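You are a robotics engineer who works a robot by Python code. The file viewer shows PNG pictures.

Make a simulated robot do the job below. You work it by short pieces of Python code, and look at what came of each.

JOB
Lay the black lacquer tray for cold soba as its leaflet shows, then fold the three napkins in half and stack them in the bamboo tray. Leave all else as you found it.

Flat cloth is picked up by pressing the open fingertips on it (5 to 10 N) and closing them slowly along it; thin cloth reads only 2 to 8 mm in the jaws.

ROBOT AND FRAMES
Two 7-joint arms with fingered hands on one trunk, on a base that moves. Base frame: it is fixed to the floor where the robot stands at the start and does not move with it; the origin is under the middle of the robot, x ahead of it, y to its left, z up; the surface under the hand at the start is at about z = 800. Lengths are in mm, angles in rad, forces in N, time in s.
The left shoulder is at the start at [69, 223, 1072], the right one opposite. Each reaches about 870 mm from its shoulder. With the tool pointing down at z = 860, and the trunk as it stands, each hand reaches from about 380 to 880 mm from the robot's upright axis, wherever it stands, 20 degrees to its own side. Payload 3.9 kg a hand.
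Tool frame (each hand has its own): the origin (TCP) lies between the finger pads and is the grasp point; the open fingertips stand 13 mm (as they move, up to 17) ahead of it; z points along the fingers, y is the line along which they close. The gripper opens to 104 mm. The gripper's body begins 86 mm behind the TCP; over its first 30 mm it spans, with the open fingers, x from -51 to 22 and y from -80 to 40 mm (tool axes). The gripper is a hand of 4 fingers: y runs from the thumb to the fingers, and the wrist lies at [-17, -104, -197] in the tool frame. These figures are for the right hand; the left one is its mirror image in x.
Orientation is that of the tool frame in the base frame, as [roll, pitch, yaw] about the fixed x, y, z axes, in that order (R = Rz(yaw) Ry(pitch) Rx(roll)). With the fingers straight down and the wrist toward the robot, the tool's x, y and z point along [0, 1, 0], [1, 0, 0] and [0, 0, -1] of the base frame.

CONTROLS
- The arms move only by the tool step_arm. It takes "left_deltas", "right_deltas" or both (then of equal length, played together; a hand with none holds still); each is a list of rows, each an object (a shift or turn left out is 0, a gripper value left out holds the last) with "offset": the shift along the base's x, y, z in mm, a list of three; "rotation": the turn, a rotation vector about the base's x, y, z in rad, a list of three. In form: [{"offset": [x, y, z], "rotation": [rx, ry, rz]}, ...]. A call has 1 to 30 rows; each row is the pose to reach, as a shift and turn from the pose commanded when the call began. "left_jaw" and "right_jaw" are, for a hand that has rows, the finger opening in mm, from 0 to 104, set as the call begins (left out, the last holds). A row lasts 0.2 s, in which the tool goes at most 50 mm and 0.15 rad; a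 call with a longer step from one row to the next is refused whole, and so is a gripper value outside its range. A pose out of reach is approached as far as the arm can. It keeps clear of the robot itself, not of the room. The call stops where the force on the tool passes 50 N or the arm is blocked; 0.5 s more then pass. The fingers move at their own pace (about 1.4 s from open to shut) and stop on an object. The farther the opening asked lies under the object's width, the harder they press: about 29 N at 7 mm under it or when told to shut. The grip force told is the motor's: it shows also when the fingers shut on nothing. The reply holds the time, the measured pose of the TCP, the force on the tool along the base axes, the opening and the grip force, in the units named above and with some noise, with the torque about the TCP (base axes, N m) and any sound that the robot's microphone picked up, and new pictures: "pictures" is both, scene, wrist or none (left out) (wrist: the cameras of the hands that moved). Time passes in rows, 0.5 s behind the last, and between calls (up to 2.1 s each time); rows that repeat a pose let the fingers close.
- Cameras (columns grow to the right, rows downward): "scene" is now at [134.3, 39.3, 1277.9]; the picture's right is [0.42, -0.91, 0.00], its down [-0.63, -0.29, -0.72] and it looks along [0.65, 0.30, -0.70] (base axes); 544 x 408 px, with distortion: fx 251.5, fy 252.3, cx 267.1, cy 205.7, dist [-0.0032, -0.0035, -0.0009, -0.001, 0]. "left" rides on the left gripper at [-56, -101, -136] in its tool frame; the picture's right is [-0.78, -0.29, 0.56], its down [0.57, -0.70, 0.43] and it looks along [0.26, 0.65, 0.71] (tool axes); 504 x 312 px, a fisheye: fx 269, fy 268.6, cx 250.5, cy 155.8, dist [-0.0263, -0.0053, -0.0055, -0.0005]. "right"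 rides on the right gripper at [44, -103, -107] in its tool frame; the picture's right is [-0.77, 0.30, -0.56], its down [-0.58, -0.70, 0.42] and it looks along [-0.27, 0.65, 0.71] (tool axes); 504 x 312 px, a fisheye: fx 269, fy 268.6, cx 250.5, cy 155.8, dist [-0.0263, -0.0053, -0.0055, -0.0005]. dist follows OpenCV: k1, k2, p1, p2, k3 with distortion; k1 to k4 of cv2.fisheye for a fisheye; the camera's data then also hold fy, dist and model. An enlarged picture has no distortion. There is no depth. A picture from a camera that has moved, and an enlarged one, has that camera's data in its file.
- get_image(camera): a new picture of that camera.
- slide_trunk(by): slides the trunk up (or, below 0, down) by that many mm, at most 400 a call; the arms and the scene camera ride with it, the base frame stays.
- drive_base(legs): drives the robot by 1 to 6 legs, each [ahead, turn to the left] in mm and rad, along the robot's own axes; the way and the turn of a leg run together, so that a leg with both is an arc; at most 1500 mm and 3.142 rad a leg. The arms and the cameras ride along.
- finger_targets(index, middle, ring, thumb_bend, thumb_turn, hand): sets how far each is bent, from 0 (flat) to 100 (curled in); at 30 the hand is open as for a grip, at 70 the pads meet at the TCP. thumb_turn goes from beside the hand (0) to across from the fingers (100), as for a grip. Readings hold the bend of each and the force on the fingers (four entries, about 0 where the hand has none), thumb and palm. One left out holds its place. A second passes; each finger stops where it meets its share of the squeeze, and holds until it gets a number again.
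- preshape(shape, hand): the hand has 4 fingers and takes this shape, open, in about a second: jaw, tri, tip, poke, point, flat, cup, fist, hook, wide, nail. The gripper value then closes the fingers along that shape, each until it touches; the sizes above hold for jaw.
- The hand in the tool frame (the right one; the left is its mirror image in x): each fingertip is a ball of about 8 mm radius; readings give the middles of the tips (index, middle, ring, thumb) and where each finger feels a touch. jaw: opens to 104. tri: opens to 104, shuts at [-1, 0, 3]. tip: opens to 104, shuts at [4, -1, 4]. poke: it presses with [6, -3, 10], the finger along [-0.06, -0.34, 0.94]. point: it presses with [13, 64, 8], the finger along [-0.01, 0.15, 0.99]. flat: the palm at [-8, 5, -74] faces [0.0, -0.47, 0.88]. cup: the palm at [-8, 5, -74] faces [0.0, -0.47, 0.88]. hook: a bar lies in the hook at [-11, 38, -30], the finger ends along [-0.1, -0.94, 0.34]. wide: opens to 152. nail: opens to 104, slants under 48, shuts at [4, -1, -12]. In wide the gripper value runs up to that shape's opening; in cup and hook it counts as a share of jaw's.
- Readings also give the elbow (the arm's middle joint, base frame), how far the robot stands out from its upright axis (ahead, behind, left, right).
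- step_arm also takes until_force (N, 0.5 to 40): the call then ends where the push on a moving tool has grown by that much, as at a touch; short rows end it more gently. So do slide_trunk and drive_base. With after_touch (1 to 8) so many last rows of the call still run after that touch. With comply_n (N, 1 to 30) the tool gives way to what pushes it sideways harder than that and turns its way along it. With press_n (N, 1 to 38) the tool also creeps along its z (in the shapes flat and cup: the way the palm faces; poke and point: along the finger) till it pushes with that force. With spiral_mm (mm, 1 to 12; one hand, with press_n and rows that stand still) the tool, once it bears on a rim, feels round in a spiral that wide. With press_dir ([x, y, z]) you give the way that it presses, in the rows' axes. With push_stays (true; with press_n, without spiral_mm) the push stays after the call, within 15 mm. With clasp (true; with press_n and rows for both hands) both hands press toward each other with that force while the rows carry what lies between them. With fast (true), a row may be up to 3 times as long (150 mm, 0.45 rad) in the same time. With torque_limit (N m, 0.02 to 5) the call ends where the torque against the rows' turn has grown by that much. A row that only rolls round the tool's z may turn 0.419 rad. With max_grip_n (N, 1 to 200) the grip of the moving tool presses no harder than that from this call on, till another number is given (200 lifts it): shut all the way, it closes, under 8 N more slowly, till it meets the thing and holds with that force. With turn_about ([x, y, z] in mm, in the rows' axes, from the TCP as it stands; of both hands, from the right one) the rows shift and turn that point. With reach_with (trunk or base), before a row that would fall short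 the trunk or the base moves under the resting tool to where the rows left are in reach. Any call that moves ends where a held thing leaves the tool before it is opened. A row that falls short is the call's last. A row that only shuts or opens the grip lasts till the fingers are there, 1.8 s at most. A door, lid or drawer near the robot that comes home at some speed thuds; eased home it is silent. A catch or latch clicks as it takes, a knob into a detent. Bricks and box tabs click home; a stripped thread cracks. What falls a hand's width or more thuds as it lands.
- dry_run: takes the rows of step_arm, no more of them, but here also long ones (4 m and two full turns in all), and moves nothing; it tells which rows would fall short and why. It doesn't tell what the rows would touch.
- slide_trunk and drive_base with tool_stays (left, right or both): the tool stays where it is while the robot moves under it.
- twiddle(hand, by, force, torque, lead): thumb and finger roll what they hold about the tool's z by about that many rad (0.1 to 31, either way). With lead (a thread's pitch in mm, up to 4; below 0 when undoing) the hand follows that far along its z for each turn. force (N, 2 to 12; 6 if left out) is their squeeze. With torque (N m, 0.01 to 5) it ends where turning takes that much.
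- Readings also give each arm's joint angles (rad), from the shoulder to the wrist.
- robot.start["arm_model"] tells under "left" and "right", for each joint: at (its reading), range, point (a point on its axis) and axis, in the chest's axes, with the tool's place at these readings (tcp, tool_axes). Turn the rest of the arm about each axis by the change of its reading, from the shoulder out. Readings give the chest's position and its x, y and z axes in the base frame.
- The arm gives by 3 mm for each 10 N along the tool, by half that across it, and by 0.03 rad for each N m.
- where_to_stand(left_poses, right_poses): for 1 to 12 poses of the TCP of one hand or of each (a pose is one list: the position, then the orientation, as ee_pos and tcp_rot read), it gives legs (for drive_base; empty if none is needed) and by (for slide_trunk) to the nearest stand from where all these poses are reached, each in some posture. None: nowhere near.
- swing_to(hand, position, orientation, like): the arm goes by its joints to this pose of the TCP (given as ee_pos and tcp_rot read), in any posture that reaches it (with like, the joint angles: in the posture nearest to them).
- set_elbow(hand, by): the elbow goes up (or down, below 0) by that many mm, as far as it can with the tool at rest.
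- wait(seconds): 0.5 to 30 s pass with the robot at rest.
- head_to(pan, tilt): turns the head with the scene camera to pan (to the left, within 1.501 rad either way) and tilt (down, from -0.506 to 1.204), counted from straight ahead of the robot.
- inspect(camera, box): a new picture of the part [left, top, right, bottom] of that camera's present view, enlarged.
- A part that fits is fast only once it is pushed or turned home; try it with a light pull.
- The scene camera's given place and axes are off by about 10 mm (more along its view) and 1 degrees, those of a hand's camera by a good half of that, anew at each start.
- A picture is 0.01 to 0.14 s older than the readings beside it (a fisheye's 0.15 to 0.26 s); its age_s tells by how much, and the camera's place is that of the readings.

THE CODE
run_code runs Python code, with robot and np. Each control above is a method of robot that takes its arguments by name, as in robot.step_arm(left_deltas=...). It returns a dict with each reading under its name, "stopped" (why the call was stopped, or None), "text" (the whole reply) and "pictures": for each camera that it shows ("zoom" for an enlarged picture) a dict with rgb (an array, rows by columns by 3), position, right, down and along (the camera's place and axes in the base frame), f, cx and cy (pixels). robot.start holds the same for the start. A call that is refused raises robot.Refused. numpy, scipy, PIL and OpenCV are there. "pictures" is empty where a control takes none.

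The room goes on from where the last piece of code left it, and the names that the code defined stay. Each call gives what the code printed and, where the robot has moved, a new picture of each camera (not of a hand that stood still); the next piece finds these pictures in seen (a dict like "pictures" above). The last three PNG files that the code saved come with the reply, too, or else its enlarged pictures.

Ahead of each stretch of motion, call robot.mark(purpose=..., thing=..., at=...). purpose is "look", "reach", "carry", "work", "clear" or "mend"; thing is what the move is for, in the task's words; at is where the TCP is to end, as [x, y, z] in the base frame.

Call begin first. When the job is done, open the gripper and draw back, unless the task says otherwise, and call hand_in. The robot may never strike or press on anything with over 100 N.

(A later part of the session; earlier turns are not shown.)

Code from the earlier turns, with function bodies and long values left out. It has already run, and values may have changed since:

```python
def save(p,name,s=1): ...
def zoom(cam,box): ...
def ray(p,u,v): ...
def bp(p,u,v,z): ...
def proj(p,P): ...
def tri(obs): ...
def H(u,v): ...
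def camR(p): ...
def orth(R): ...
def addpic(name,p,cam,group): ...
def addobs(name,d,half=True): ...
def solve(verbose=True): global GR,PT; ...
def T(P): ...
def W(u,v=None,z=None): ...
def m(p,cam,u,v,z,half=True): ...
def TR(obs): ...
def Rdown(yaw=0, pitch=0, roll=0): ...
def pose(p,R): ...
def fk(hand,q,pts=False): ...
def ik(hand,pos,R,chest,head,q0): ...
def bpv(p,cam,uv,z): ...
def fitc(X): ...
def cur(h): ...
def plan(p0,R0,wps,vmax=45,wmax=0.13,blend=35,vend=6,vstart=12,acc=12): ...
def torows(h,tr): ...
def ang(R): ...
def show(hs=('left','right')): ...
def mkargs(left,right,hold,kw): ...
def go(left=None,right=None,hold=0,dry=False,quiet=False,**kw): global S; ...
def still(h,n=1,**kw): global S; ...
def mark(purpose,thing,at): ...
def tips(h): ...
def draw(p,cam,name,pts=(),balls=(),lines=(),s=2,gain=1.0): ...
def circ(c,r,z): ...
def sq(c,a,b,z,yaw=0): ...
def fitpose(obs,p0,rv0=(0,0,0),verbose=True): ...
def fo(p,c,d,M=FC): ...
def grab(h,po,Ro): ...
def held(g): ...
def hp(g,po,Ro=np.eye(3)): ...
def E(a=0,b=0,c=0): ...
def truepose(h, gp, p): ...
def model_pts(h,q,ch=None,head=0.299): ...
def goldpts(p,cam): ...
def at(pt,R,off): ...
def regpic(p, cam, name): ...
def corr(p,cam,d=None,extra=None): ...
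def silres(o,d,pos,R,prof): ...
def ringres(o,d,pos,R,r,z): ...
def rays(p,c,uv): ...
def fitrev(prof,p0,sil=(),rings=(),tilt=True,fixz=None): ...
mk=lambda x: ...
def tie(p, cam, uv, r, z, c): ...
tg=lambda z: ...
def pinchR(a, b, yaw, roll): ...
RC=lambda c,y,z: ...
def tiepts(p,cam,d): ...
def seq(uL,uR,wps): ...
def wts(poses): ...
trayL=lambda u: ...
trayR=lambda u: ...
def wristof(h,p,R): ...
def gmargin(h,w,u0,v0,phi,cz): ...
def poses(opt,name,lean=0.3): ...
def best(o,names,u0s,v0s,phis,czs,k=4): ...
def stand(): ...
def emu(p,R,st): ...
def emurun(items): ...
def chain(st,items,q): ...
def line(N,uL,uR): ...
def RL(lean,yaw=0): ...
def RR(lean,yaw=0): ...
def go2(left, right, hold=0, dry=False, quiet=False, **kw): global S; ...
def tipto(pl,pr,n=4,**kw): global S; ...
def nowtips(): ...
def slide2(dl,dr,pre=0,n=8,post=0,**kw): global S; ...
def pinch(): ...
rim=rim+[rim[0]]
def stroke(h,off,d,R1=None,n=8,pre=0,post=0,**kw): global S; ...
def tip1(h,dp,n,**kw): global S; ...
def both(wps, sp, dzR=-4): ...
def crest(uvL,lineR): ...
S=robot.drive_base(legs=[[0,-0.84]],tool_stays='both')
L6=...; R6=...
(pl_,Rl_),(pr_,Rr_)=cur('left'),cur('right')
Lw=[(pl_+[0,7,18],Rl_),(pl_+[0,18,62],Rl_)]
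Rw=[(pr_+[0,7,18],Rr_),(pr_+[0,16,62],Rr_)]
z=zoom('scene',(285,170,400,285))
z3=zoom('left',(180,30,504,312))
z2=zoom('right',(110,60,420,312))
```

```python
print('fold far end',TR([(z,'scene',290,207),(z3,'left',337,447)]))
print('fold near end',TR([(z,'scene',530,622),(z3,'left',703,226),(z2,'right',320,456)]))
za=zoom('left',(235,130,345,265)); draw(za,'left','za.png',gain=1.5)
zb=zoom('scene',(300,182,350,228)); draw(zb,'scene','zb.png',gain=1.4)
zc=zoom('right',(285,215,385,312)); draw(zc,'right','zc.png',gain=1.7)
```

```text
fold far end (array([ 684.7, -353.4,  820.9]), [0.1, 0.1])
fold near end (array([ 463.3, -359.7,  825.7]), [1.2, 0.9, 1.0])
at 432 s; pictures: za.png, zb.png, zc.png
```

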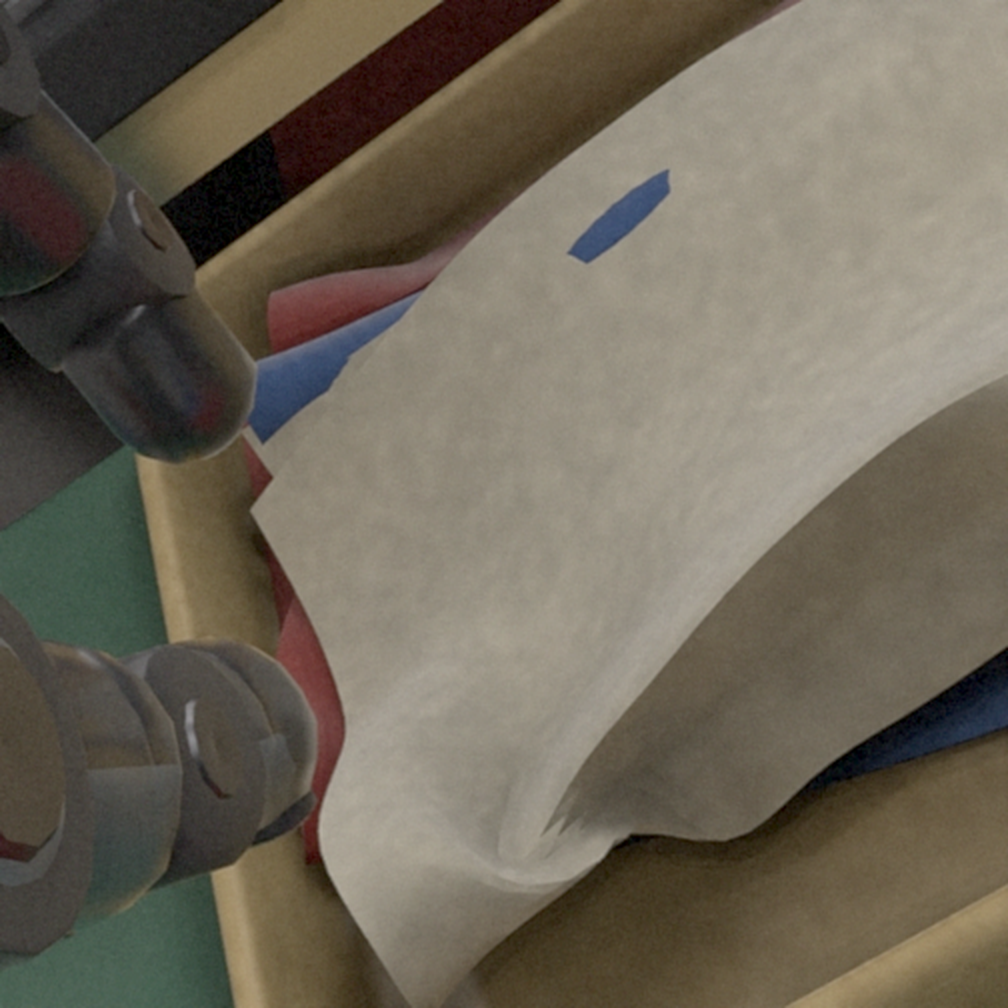

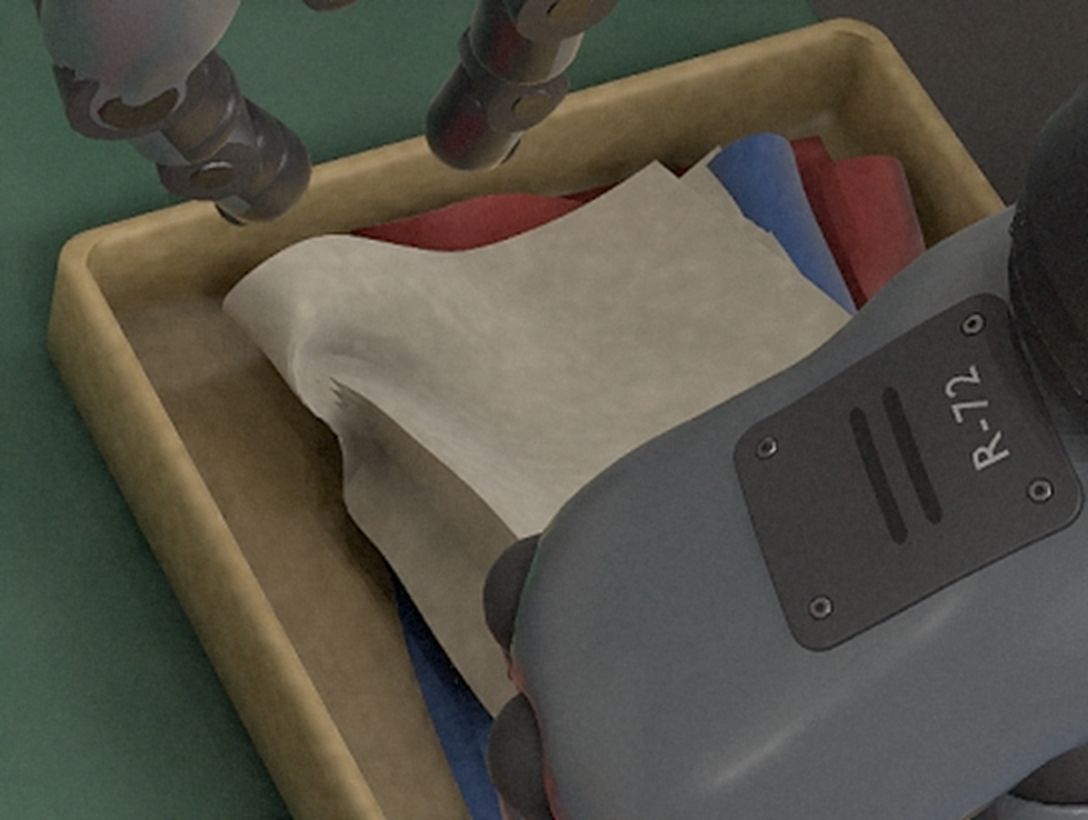

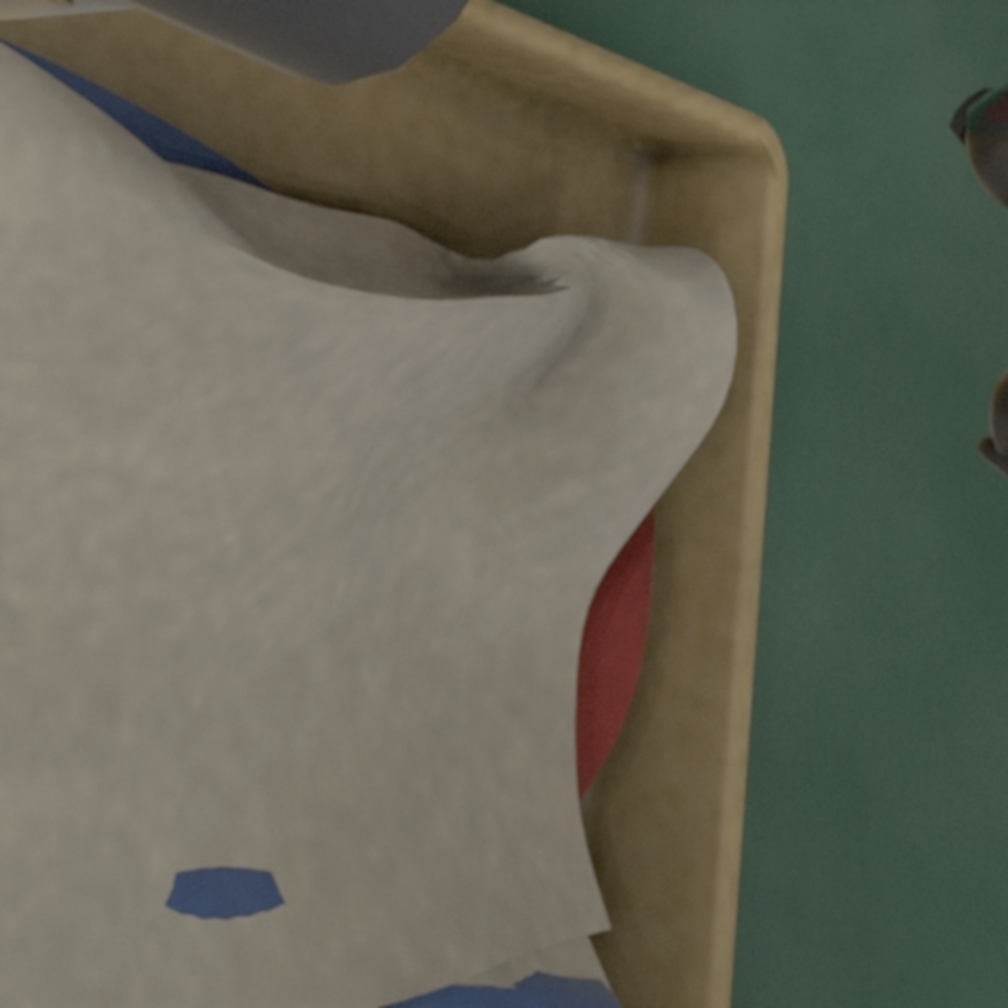

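```python
print('crease tip',TR([(zb,'scene',333,380),(za,'left',545,835),(zc,'right',565,288)]))
print('top far corner',TR([(zb,'scene',655,160),(za,'left',250,510),(zc,'right',611,929)]))
print('low far corner',TR([(zb,'scene',720,146),(za,'left',243,430)]))
print('near top',TR([(z,'scene',763,565),(z2,'right',177,791)]),'near low',TR([(z,'scene',760,598),(z2,'right',146,761)]))
print('roll top edge',TR([(zb,'scene',335,235),(zc,'right',735,340)]), TR([(zb,'scene',335,235),(za,'left',322,850)]))
```

```text
crease tip (array([ 663. , -365.1,  821.3]), [0.4, 0.5, 0.5])
top far corner (array([ 696.9, -449.3,  814. ]), [1.1, 0.7, 0.5])
low far corner (array([ 689.4, -455.9,  824. ]), [0.6, 0.6])
near top (array([ 463.2, -471.7,  805.5]), [1.5, 1.5]) near low (array([ 452.2, -466.6,  799.2]), [2.0, 2.0])
roll top edge (array([ 676.8, -368. ,  842.9]), [1.6, 1.6]) (array([ 694. , -379.9,  820.2]), [0.0, 0.0])
at 432 s; pictures: none, as the robot has not moved
```

```python
Lw=[(np.array([620,-290,945.]),RL(0.18,0.05)),(np.array([500,90,950.]),RL(0.0,0.3))]
Rw=[(np.array([440,-385,955.]),RR(0.15,-0.4)),(np.array([345,-450,985.]),RR(0.0,-0.67))]
print(cur('left')[1].round(2),RL(0.28,0).round(2))
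go2(Lw,Rw,dry=True,vmax=35,vstart=8,acc=8,vend=6,blend=30)
```

```text
[[ 0.96  0.29  0.08]
 [ 0.3  -0.92 -0.26]
 [-0.    0.28 -0.96]] [[ 0.96  0.28  0.08]
 [ 0.29 -0.92 -0.26]
 [ 0.    0.28 -0.96]]
18 rows ['left hand would fall short: row 18 (row 18: joint 2, 4 at its end (1 is at the shoulder); short by 4.0 mm and 0.0 rad; another posture of the arm reaches the last pose; with reach_with the robot looks for a place from which the rows are in reach)']
at 432 s; pictures: scene
```

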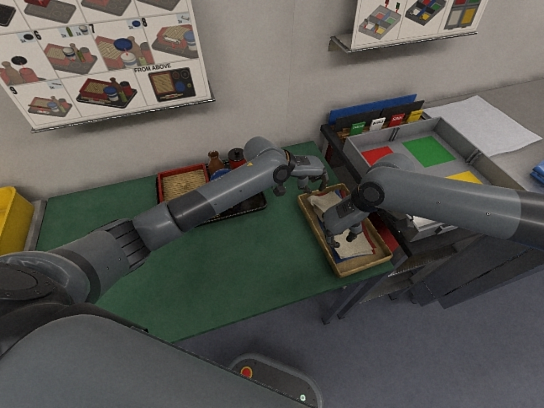

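```python
Lw=[(np.array([625,-290,945.]),RL(0.18,0.05)),(np.array([565,110,925.]),RL(0.0,0.3))]
r=robot.dry_run(left_deltas=torows('left',plan(*cur('left'),Lw,vmax=35,vstart=8,acc=8,vend=6,blend=30)))
print([l for l in r['text'].split('\n') if 'fingertips' not in l])
if 'every row is in reach' in r['text']:
    mark('clear','white napkin',(565,110,925))
    go2(Lw,Rw,vmax=35,vstart=8,acc=8,vend=6,blend=30,left_jaw=70,right_jaw=70)
    z=zoom('scene',(285,170,400,285)); draw(z,'scene','z.png',gain=1.4,lines=[np.array(rim,float)])
    zs=zoom('scene',(145,135,280,245)); draw(zs,'scene','zs.png',gain=1.4)
```

```text
['every row is in reach']
left [565.  110.2 925.6] yaw -1.271 z-axis(0.004,-0.005) F [ 0.7 -0.5  0. ] M [ 0.07  0.09 -0.05] gap 73.8 grip 0.1 ff [0.0, 0.0, 0.0, 0.0, 0.1, 0.0] elbow [ 302.  418. 1246.]
right [ 345.1 -449.6  985. ] yaw 0.901 z-axis(-0.003,0.003) F [ 0.1 -0.2  0.1] M [0.04 0.03 0.02] gap 73.1 grip 0.0 ff [0.1, 0.0, 0.0, 0.0, 0.0, 0.1] elbow [ -24. -513. 1329.]
["left joints allow a turn about the tool's z of: [4.189, -0.873]", "right joints allow a turn about the tool's z of: [0.524, -2.793]"]
at 438 s; pictures: scene, right, left, z.png, zs.png
```

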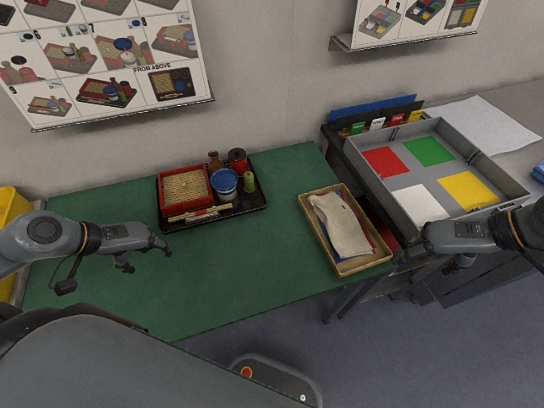

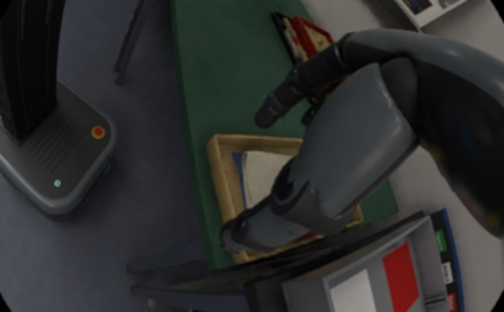

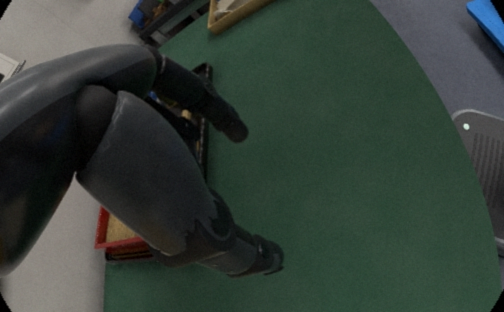

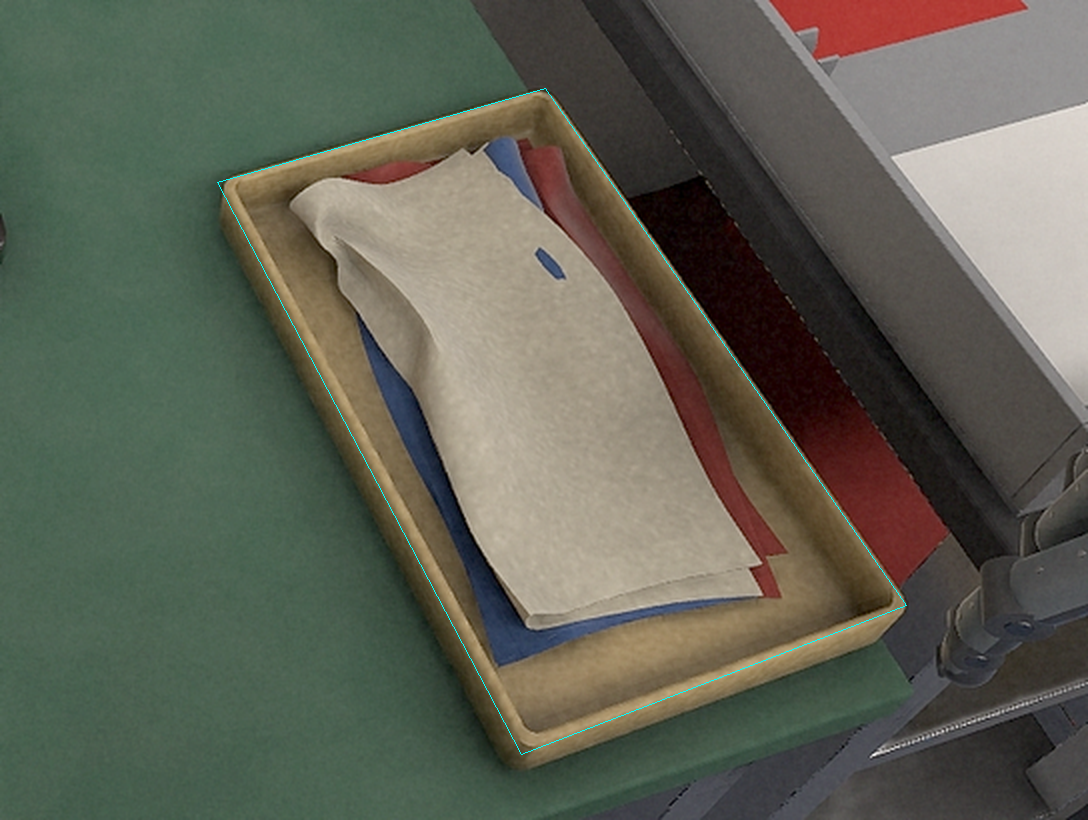

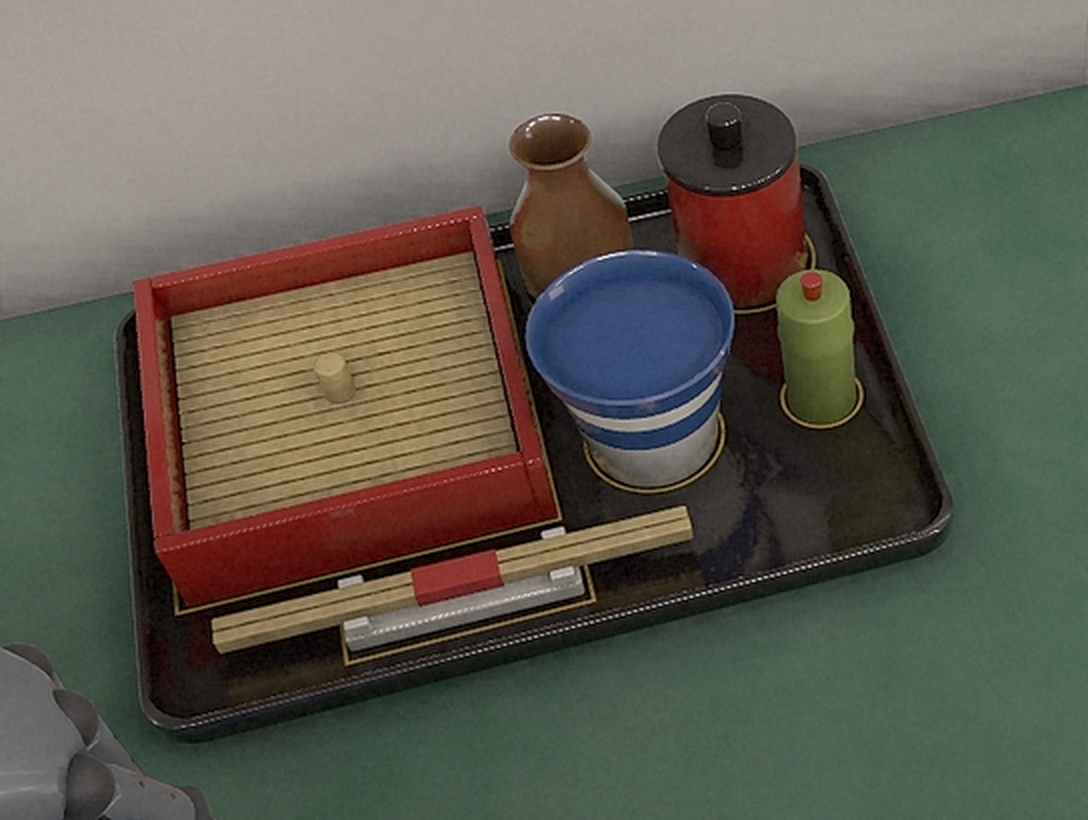

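```python
zl=zoom('scene',(10,0,220,135)); draw(zl,'scene','zl.png',gain=1.2)
zl2=zoom('scene',(70,55,205,115)); draw(zl2,'scene','zl2.png',gain=1.3)
z9=zoom('scene',(285,170,400,285)); draw(z9,'scene','z.png',gain=1.4)
g=lambda p: __import__('cv2').GaussianBlur(p['rgb'].astype(np.float32).mean(2),(0,0),2)
d=np.abs(g(z9)/g(z9).mean()-g(z)/g(z).mean()); print(d.max().round(3),np.percentile(d,99.9).round(3))
```

```text
0.041 0.03
at 438 s; pictures: zl.png, zl2.png, z.png
```

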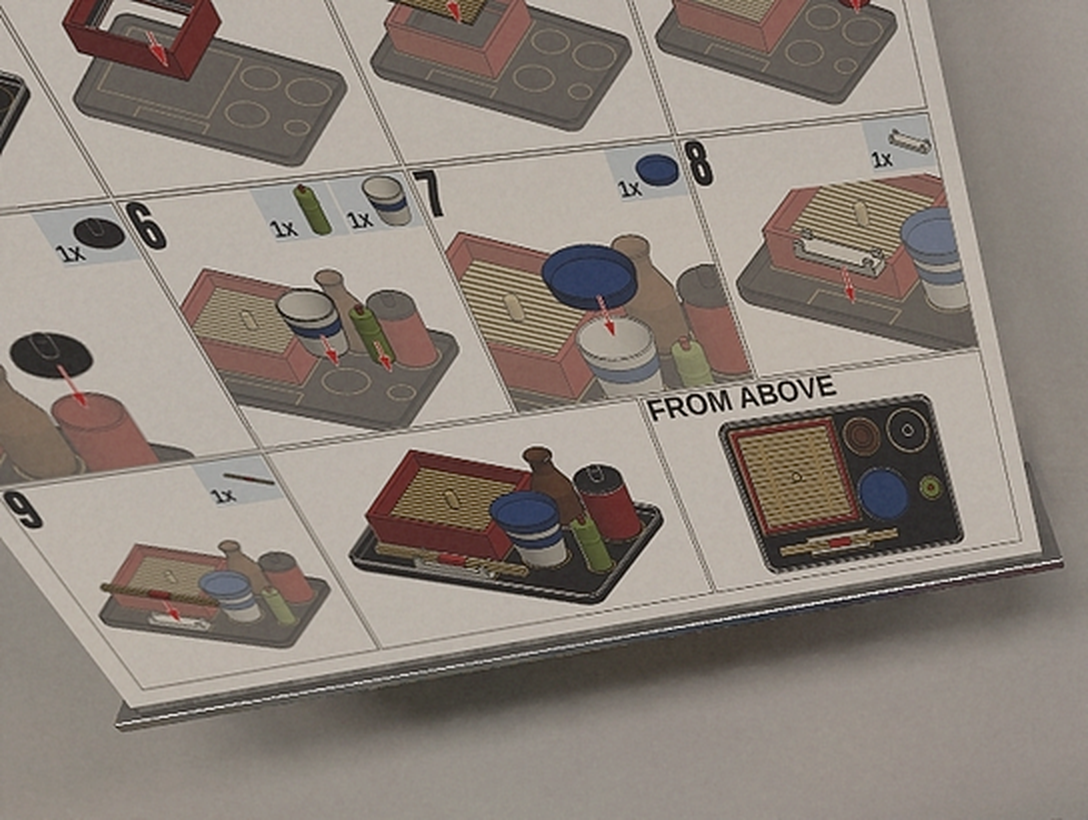

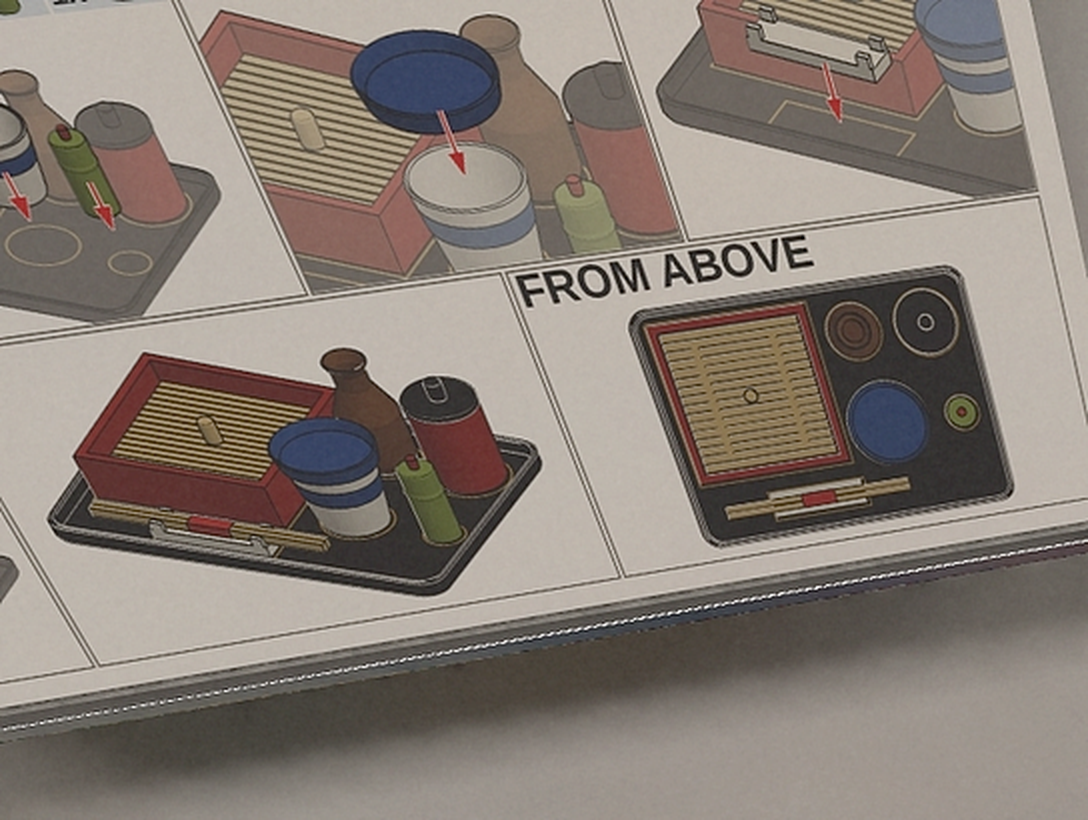

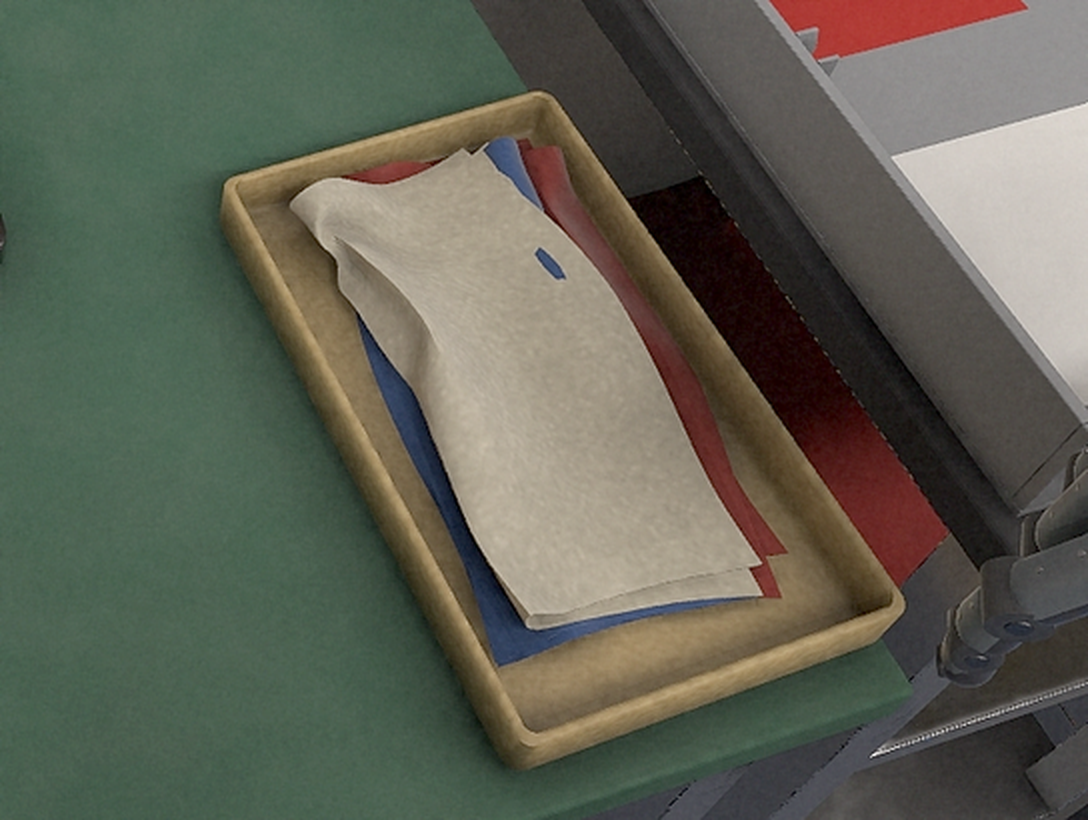

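Request:
hand_in()

```text
Handed in.
```

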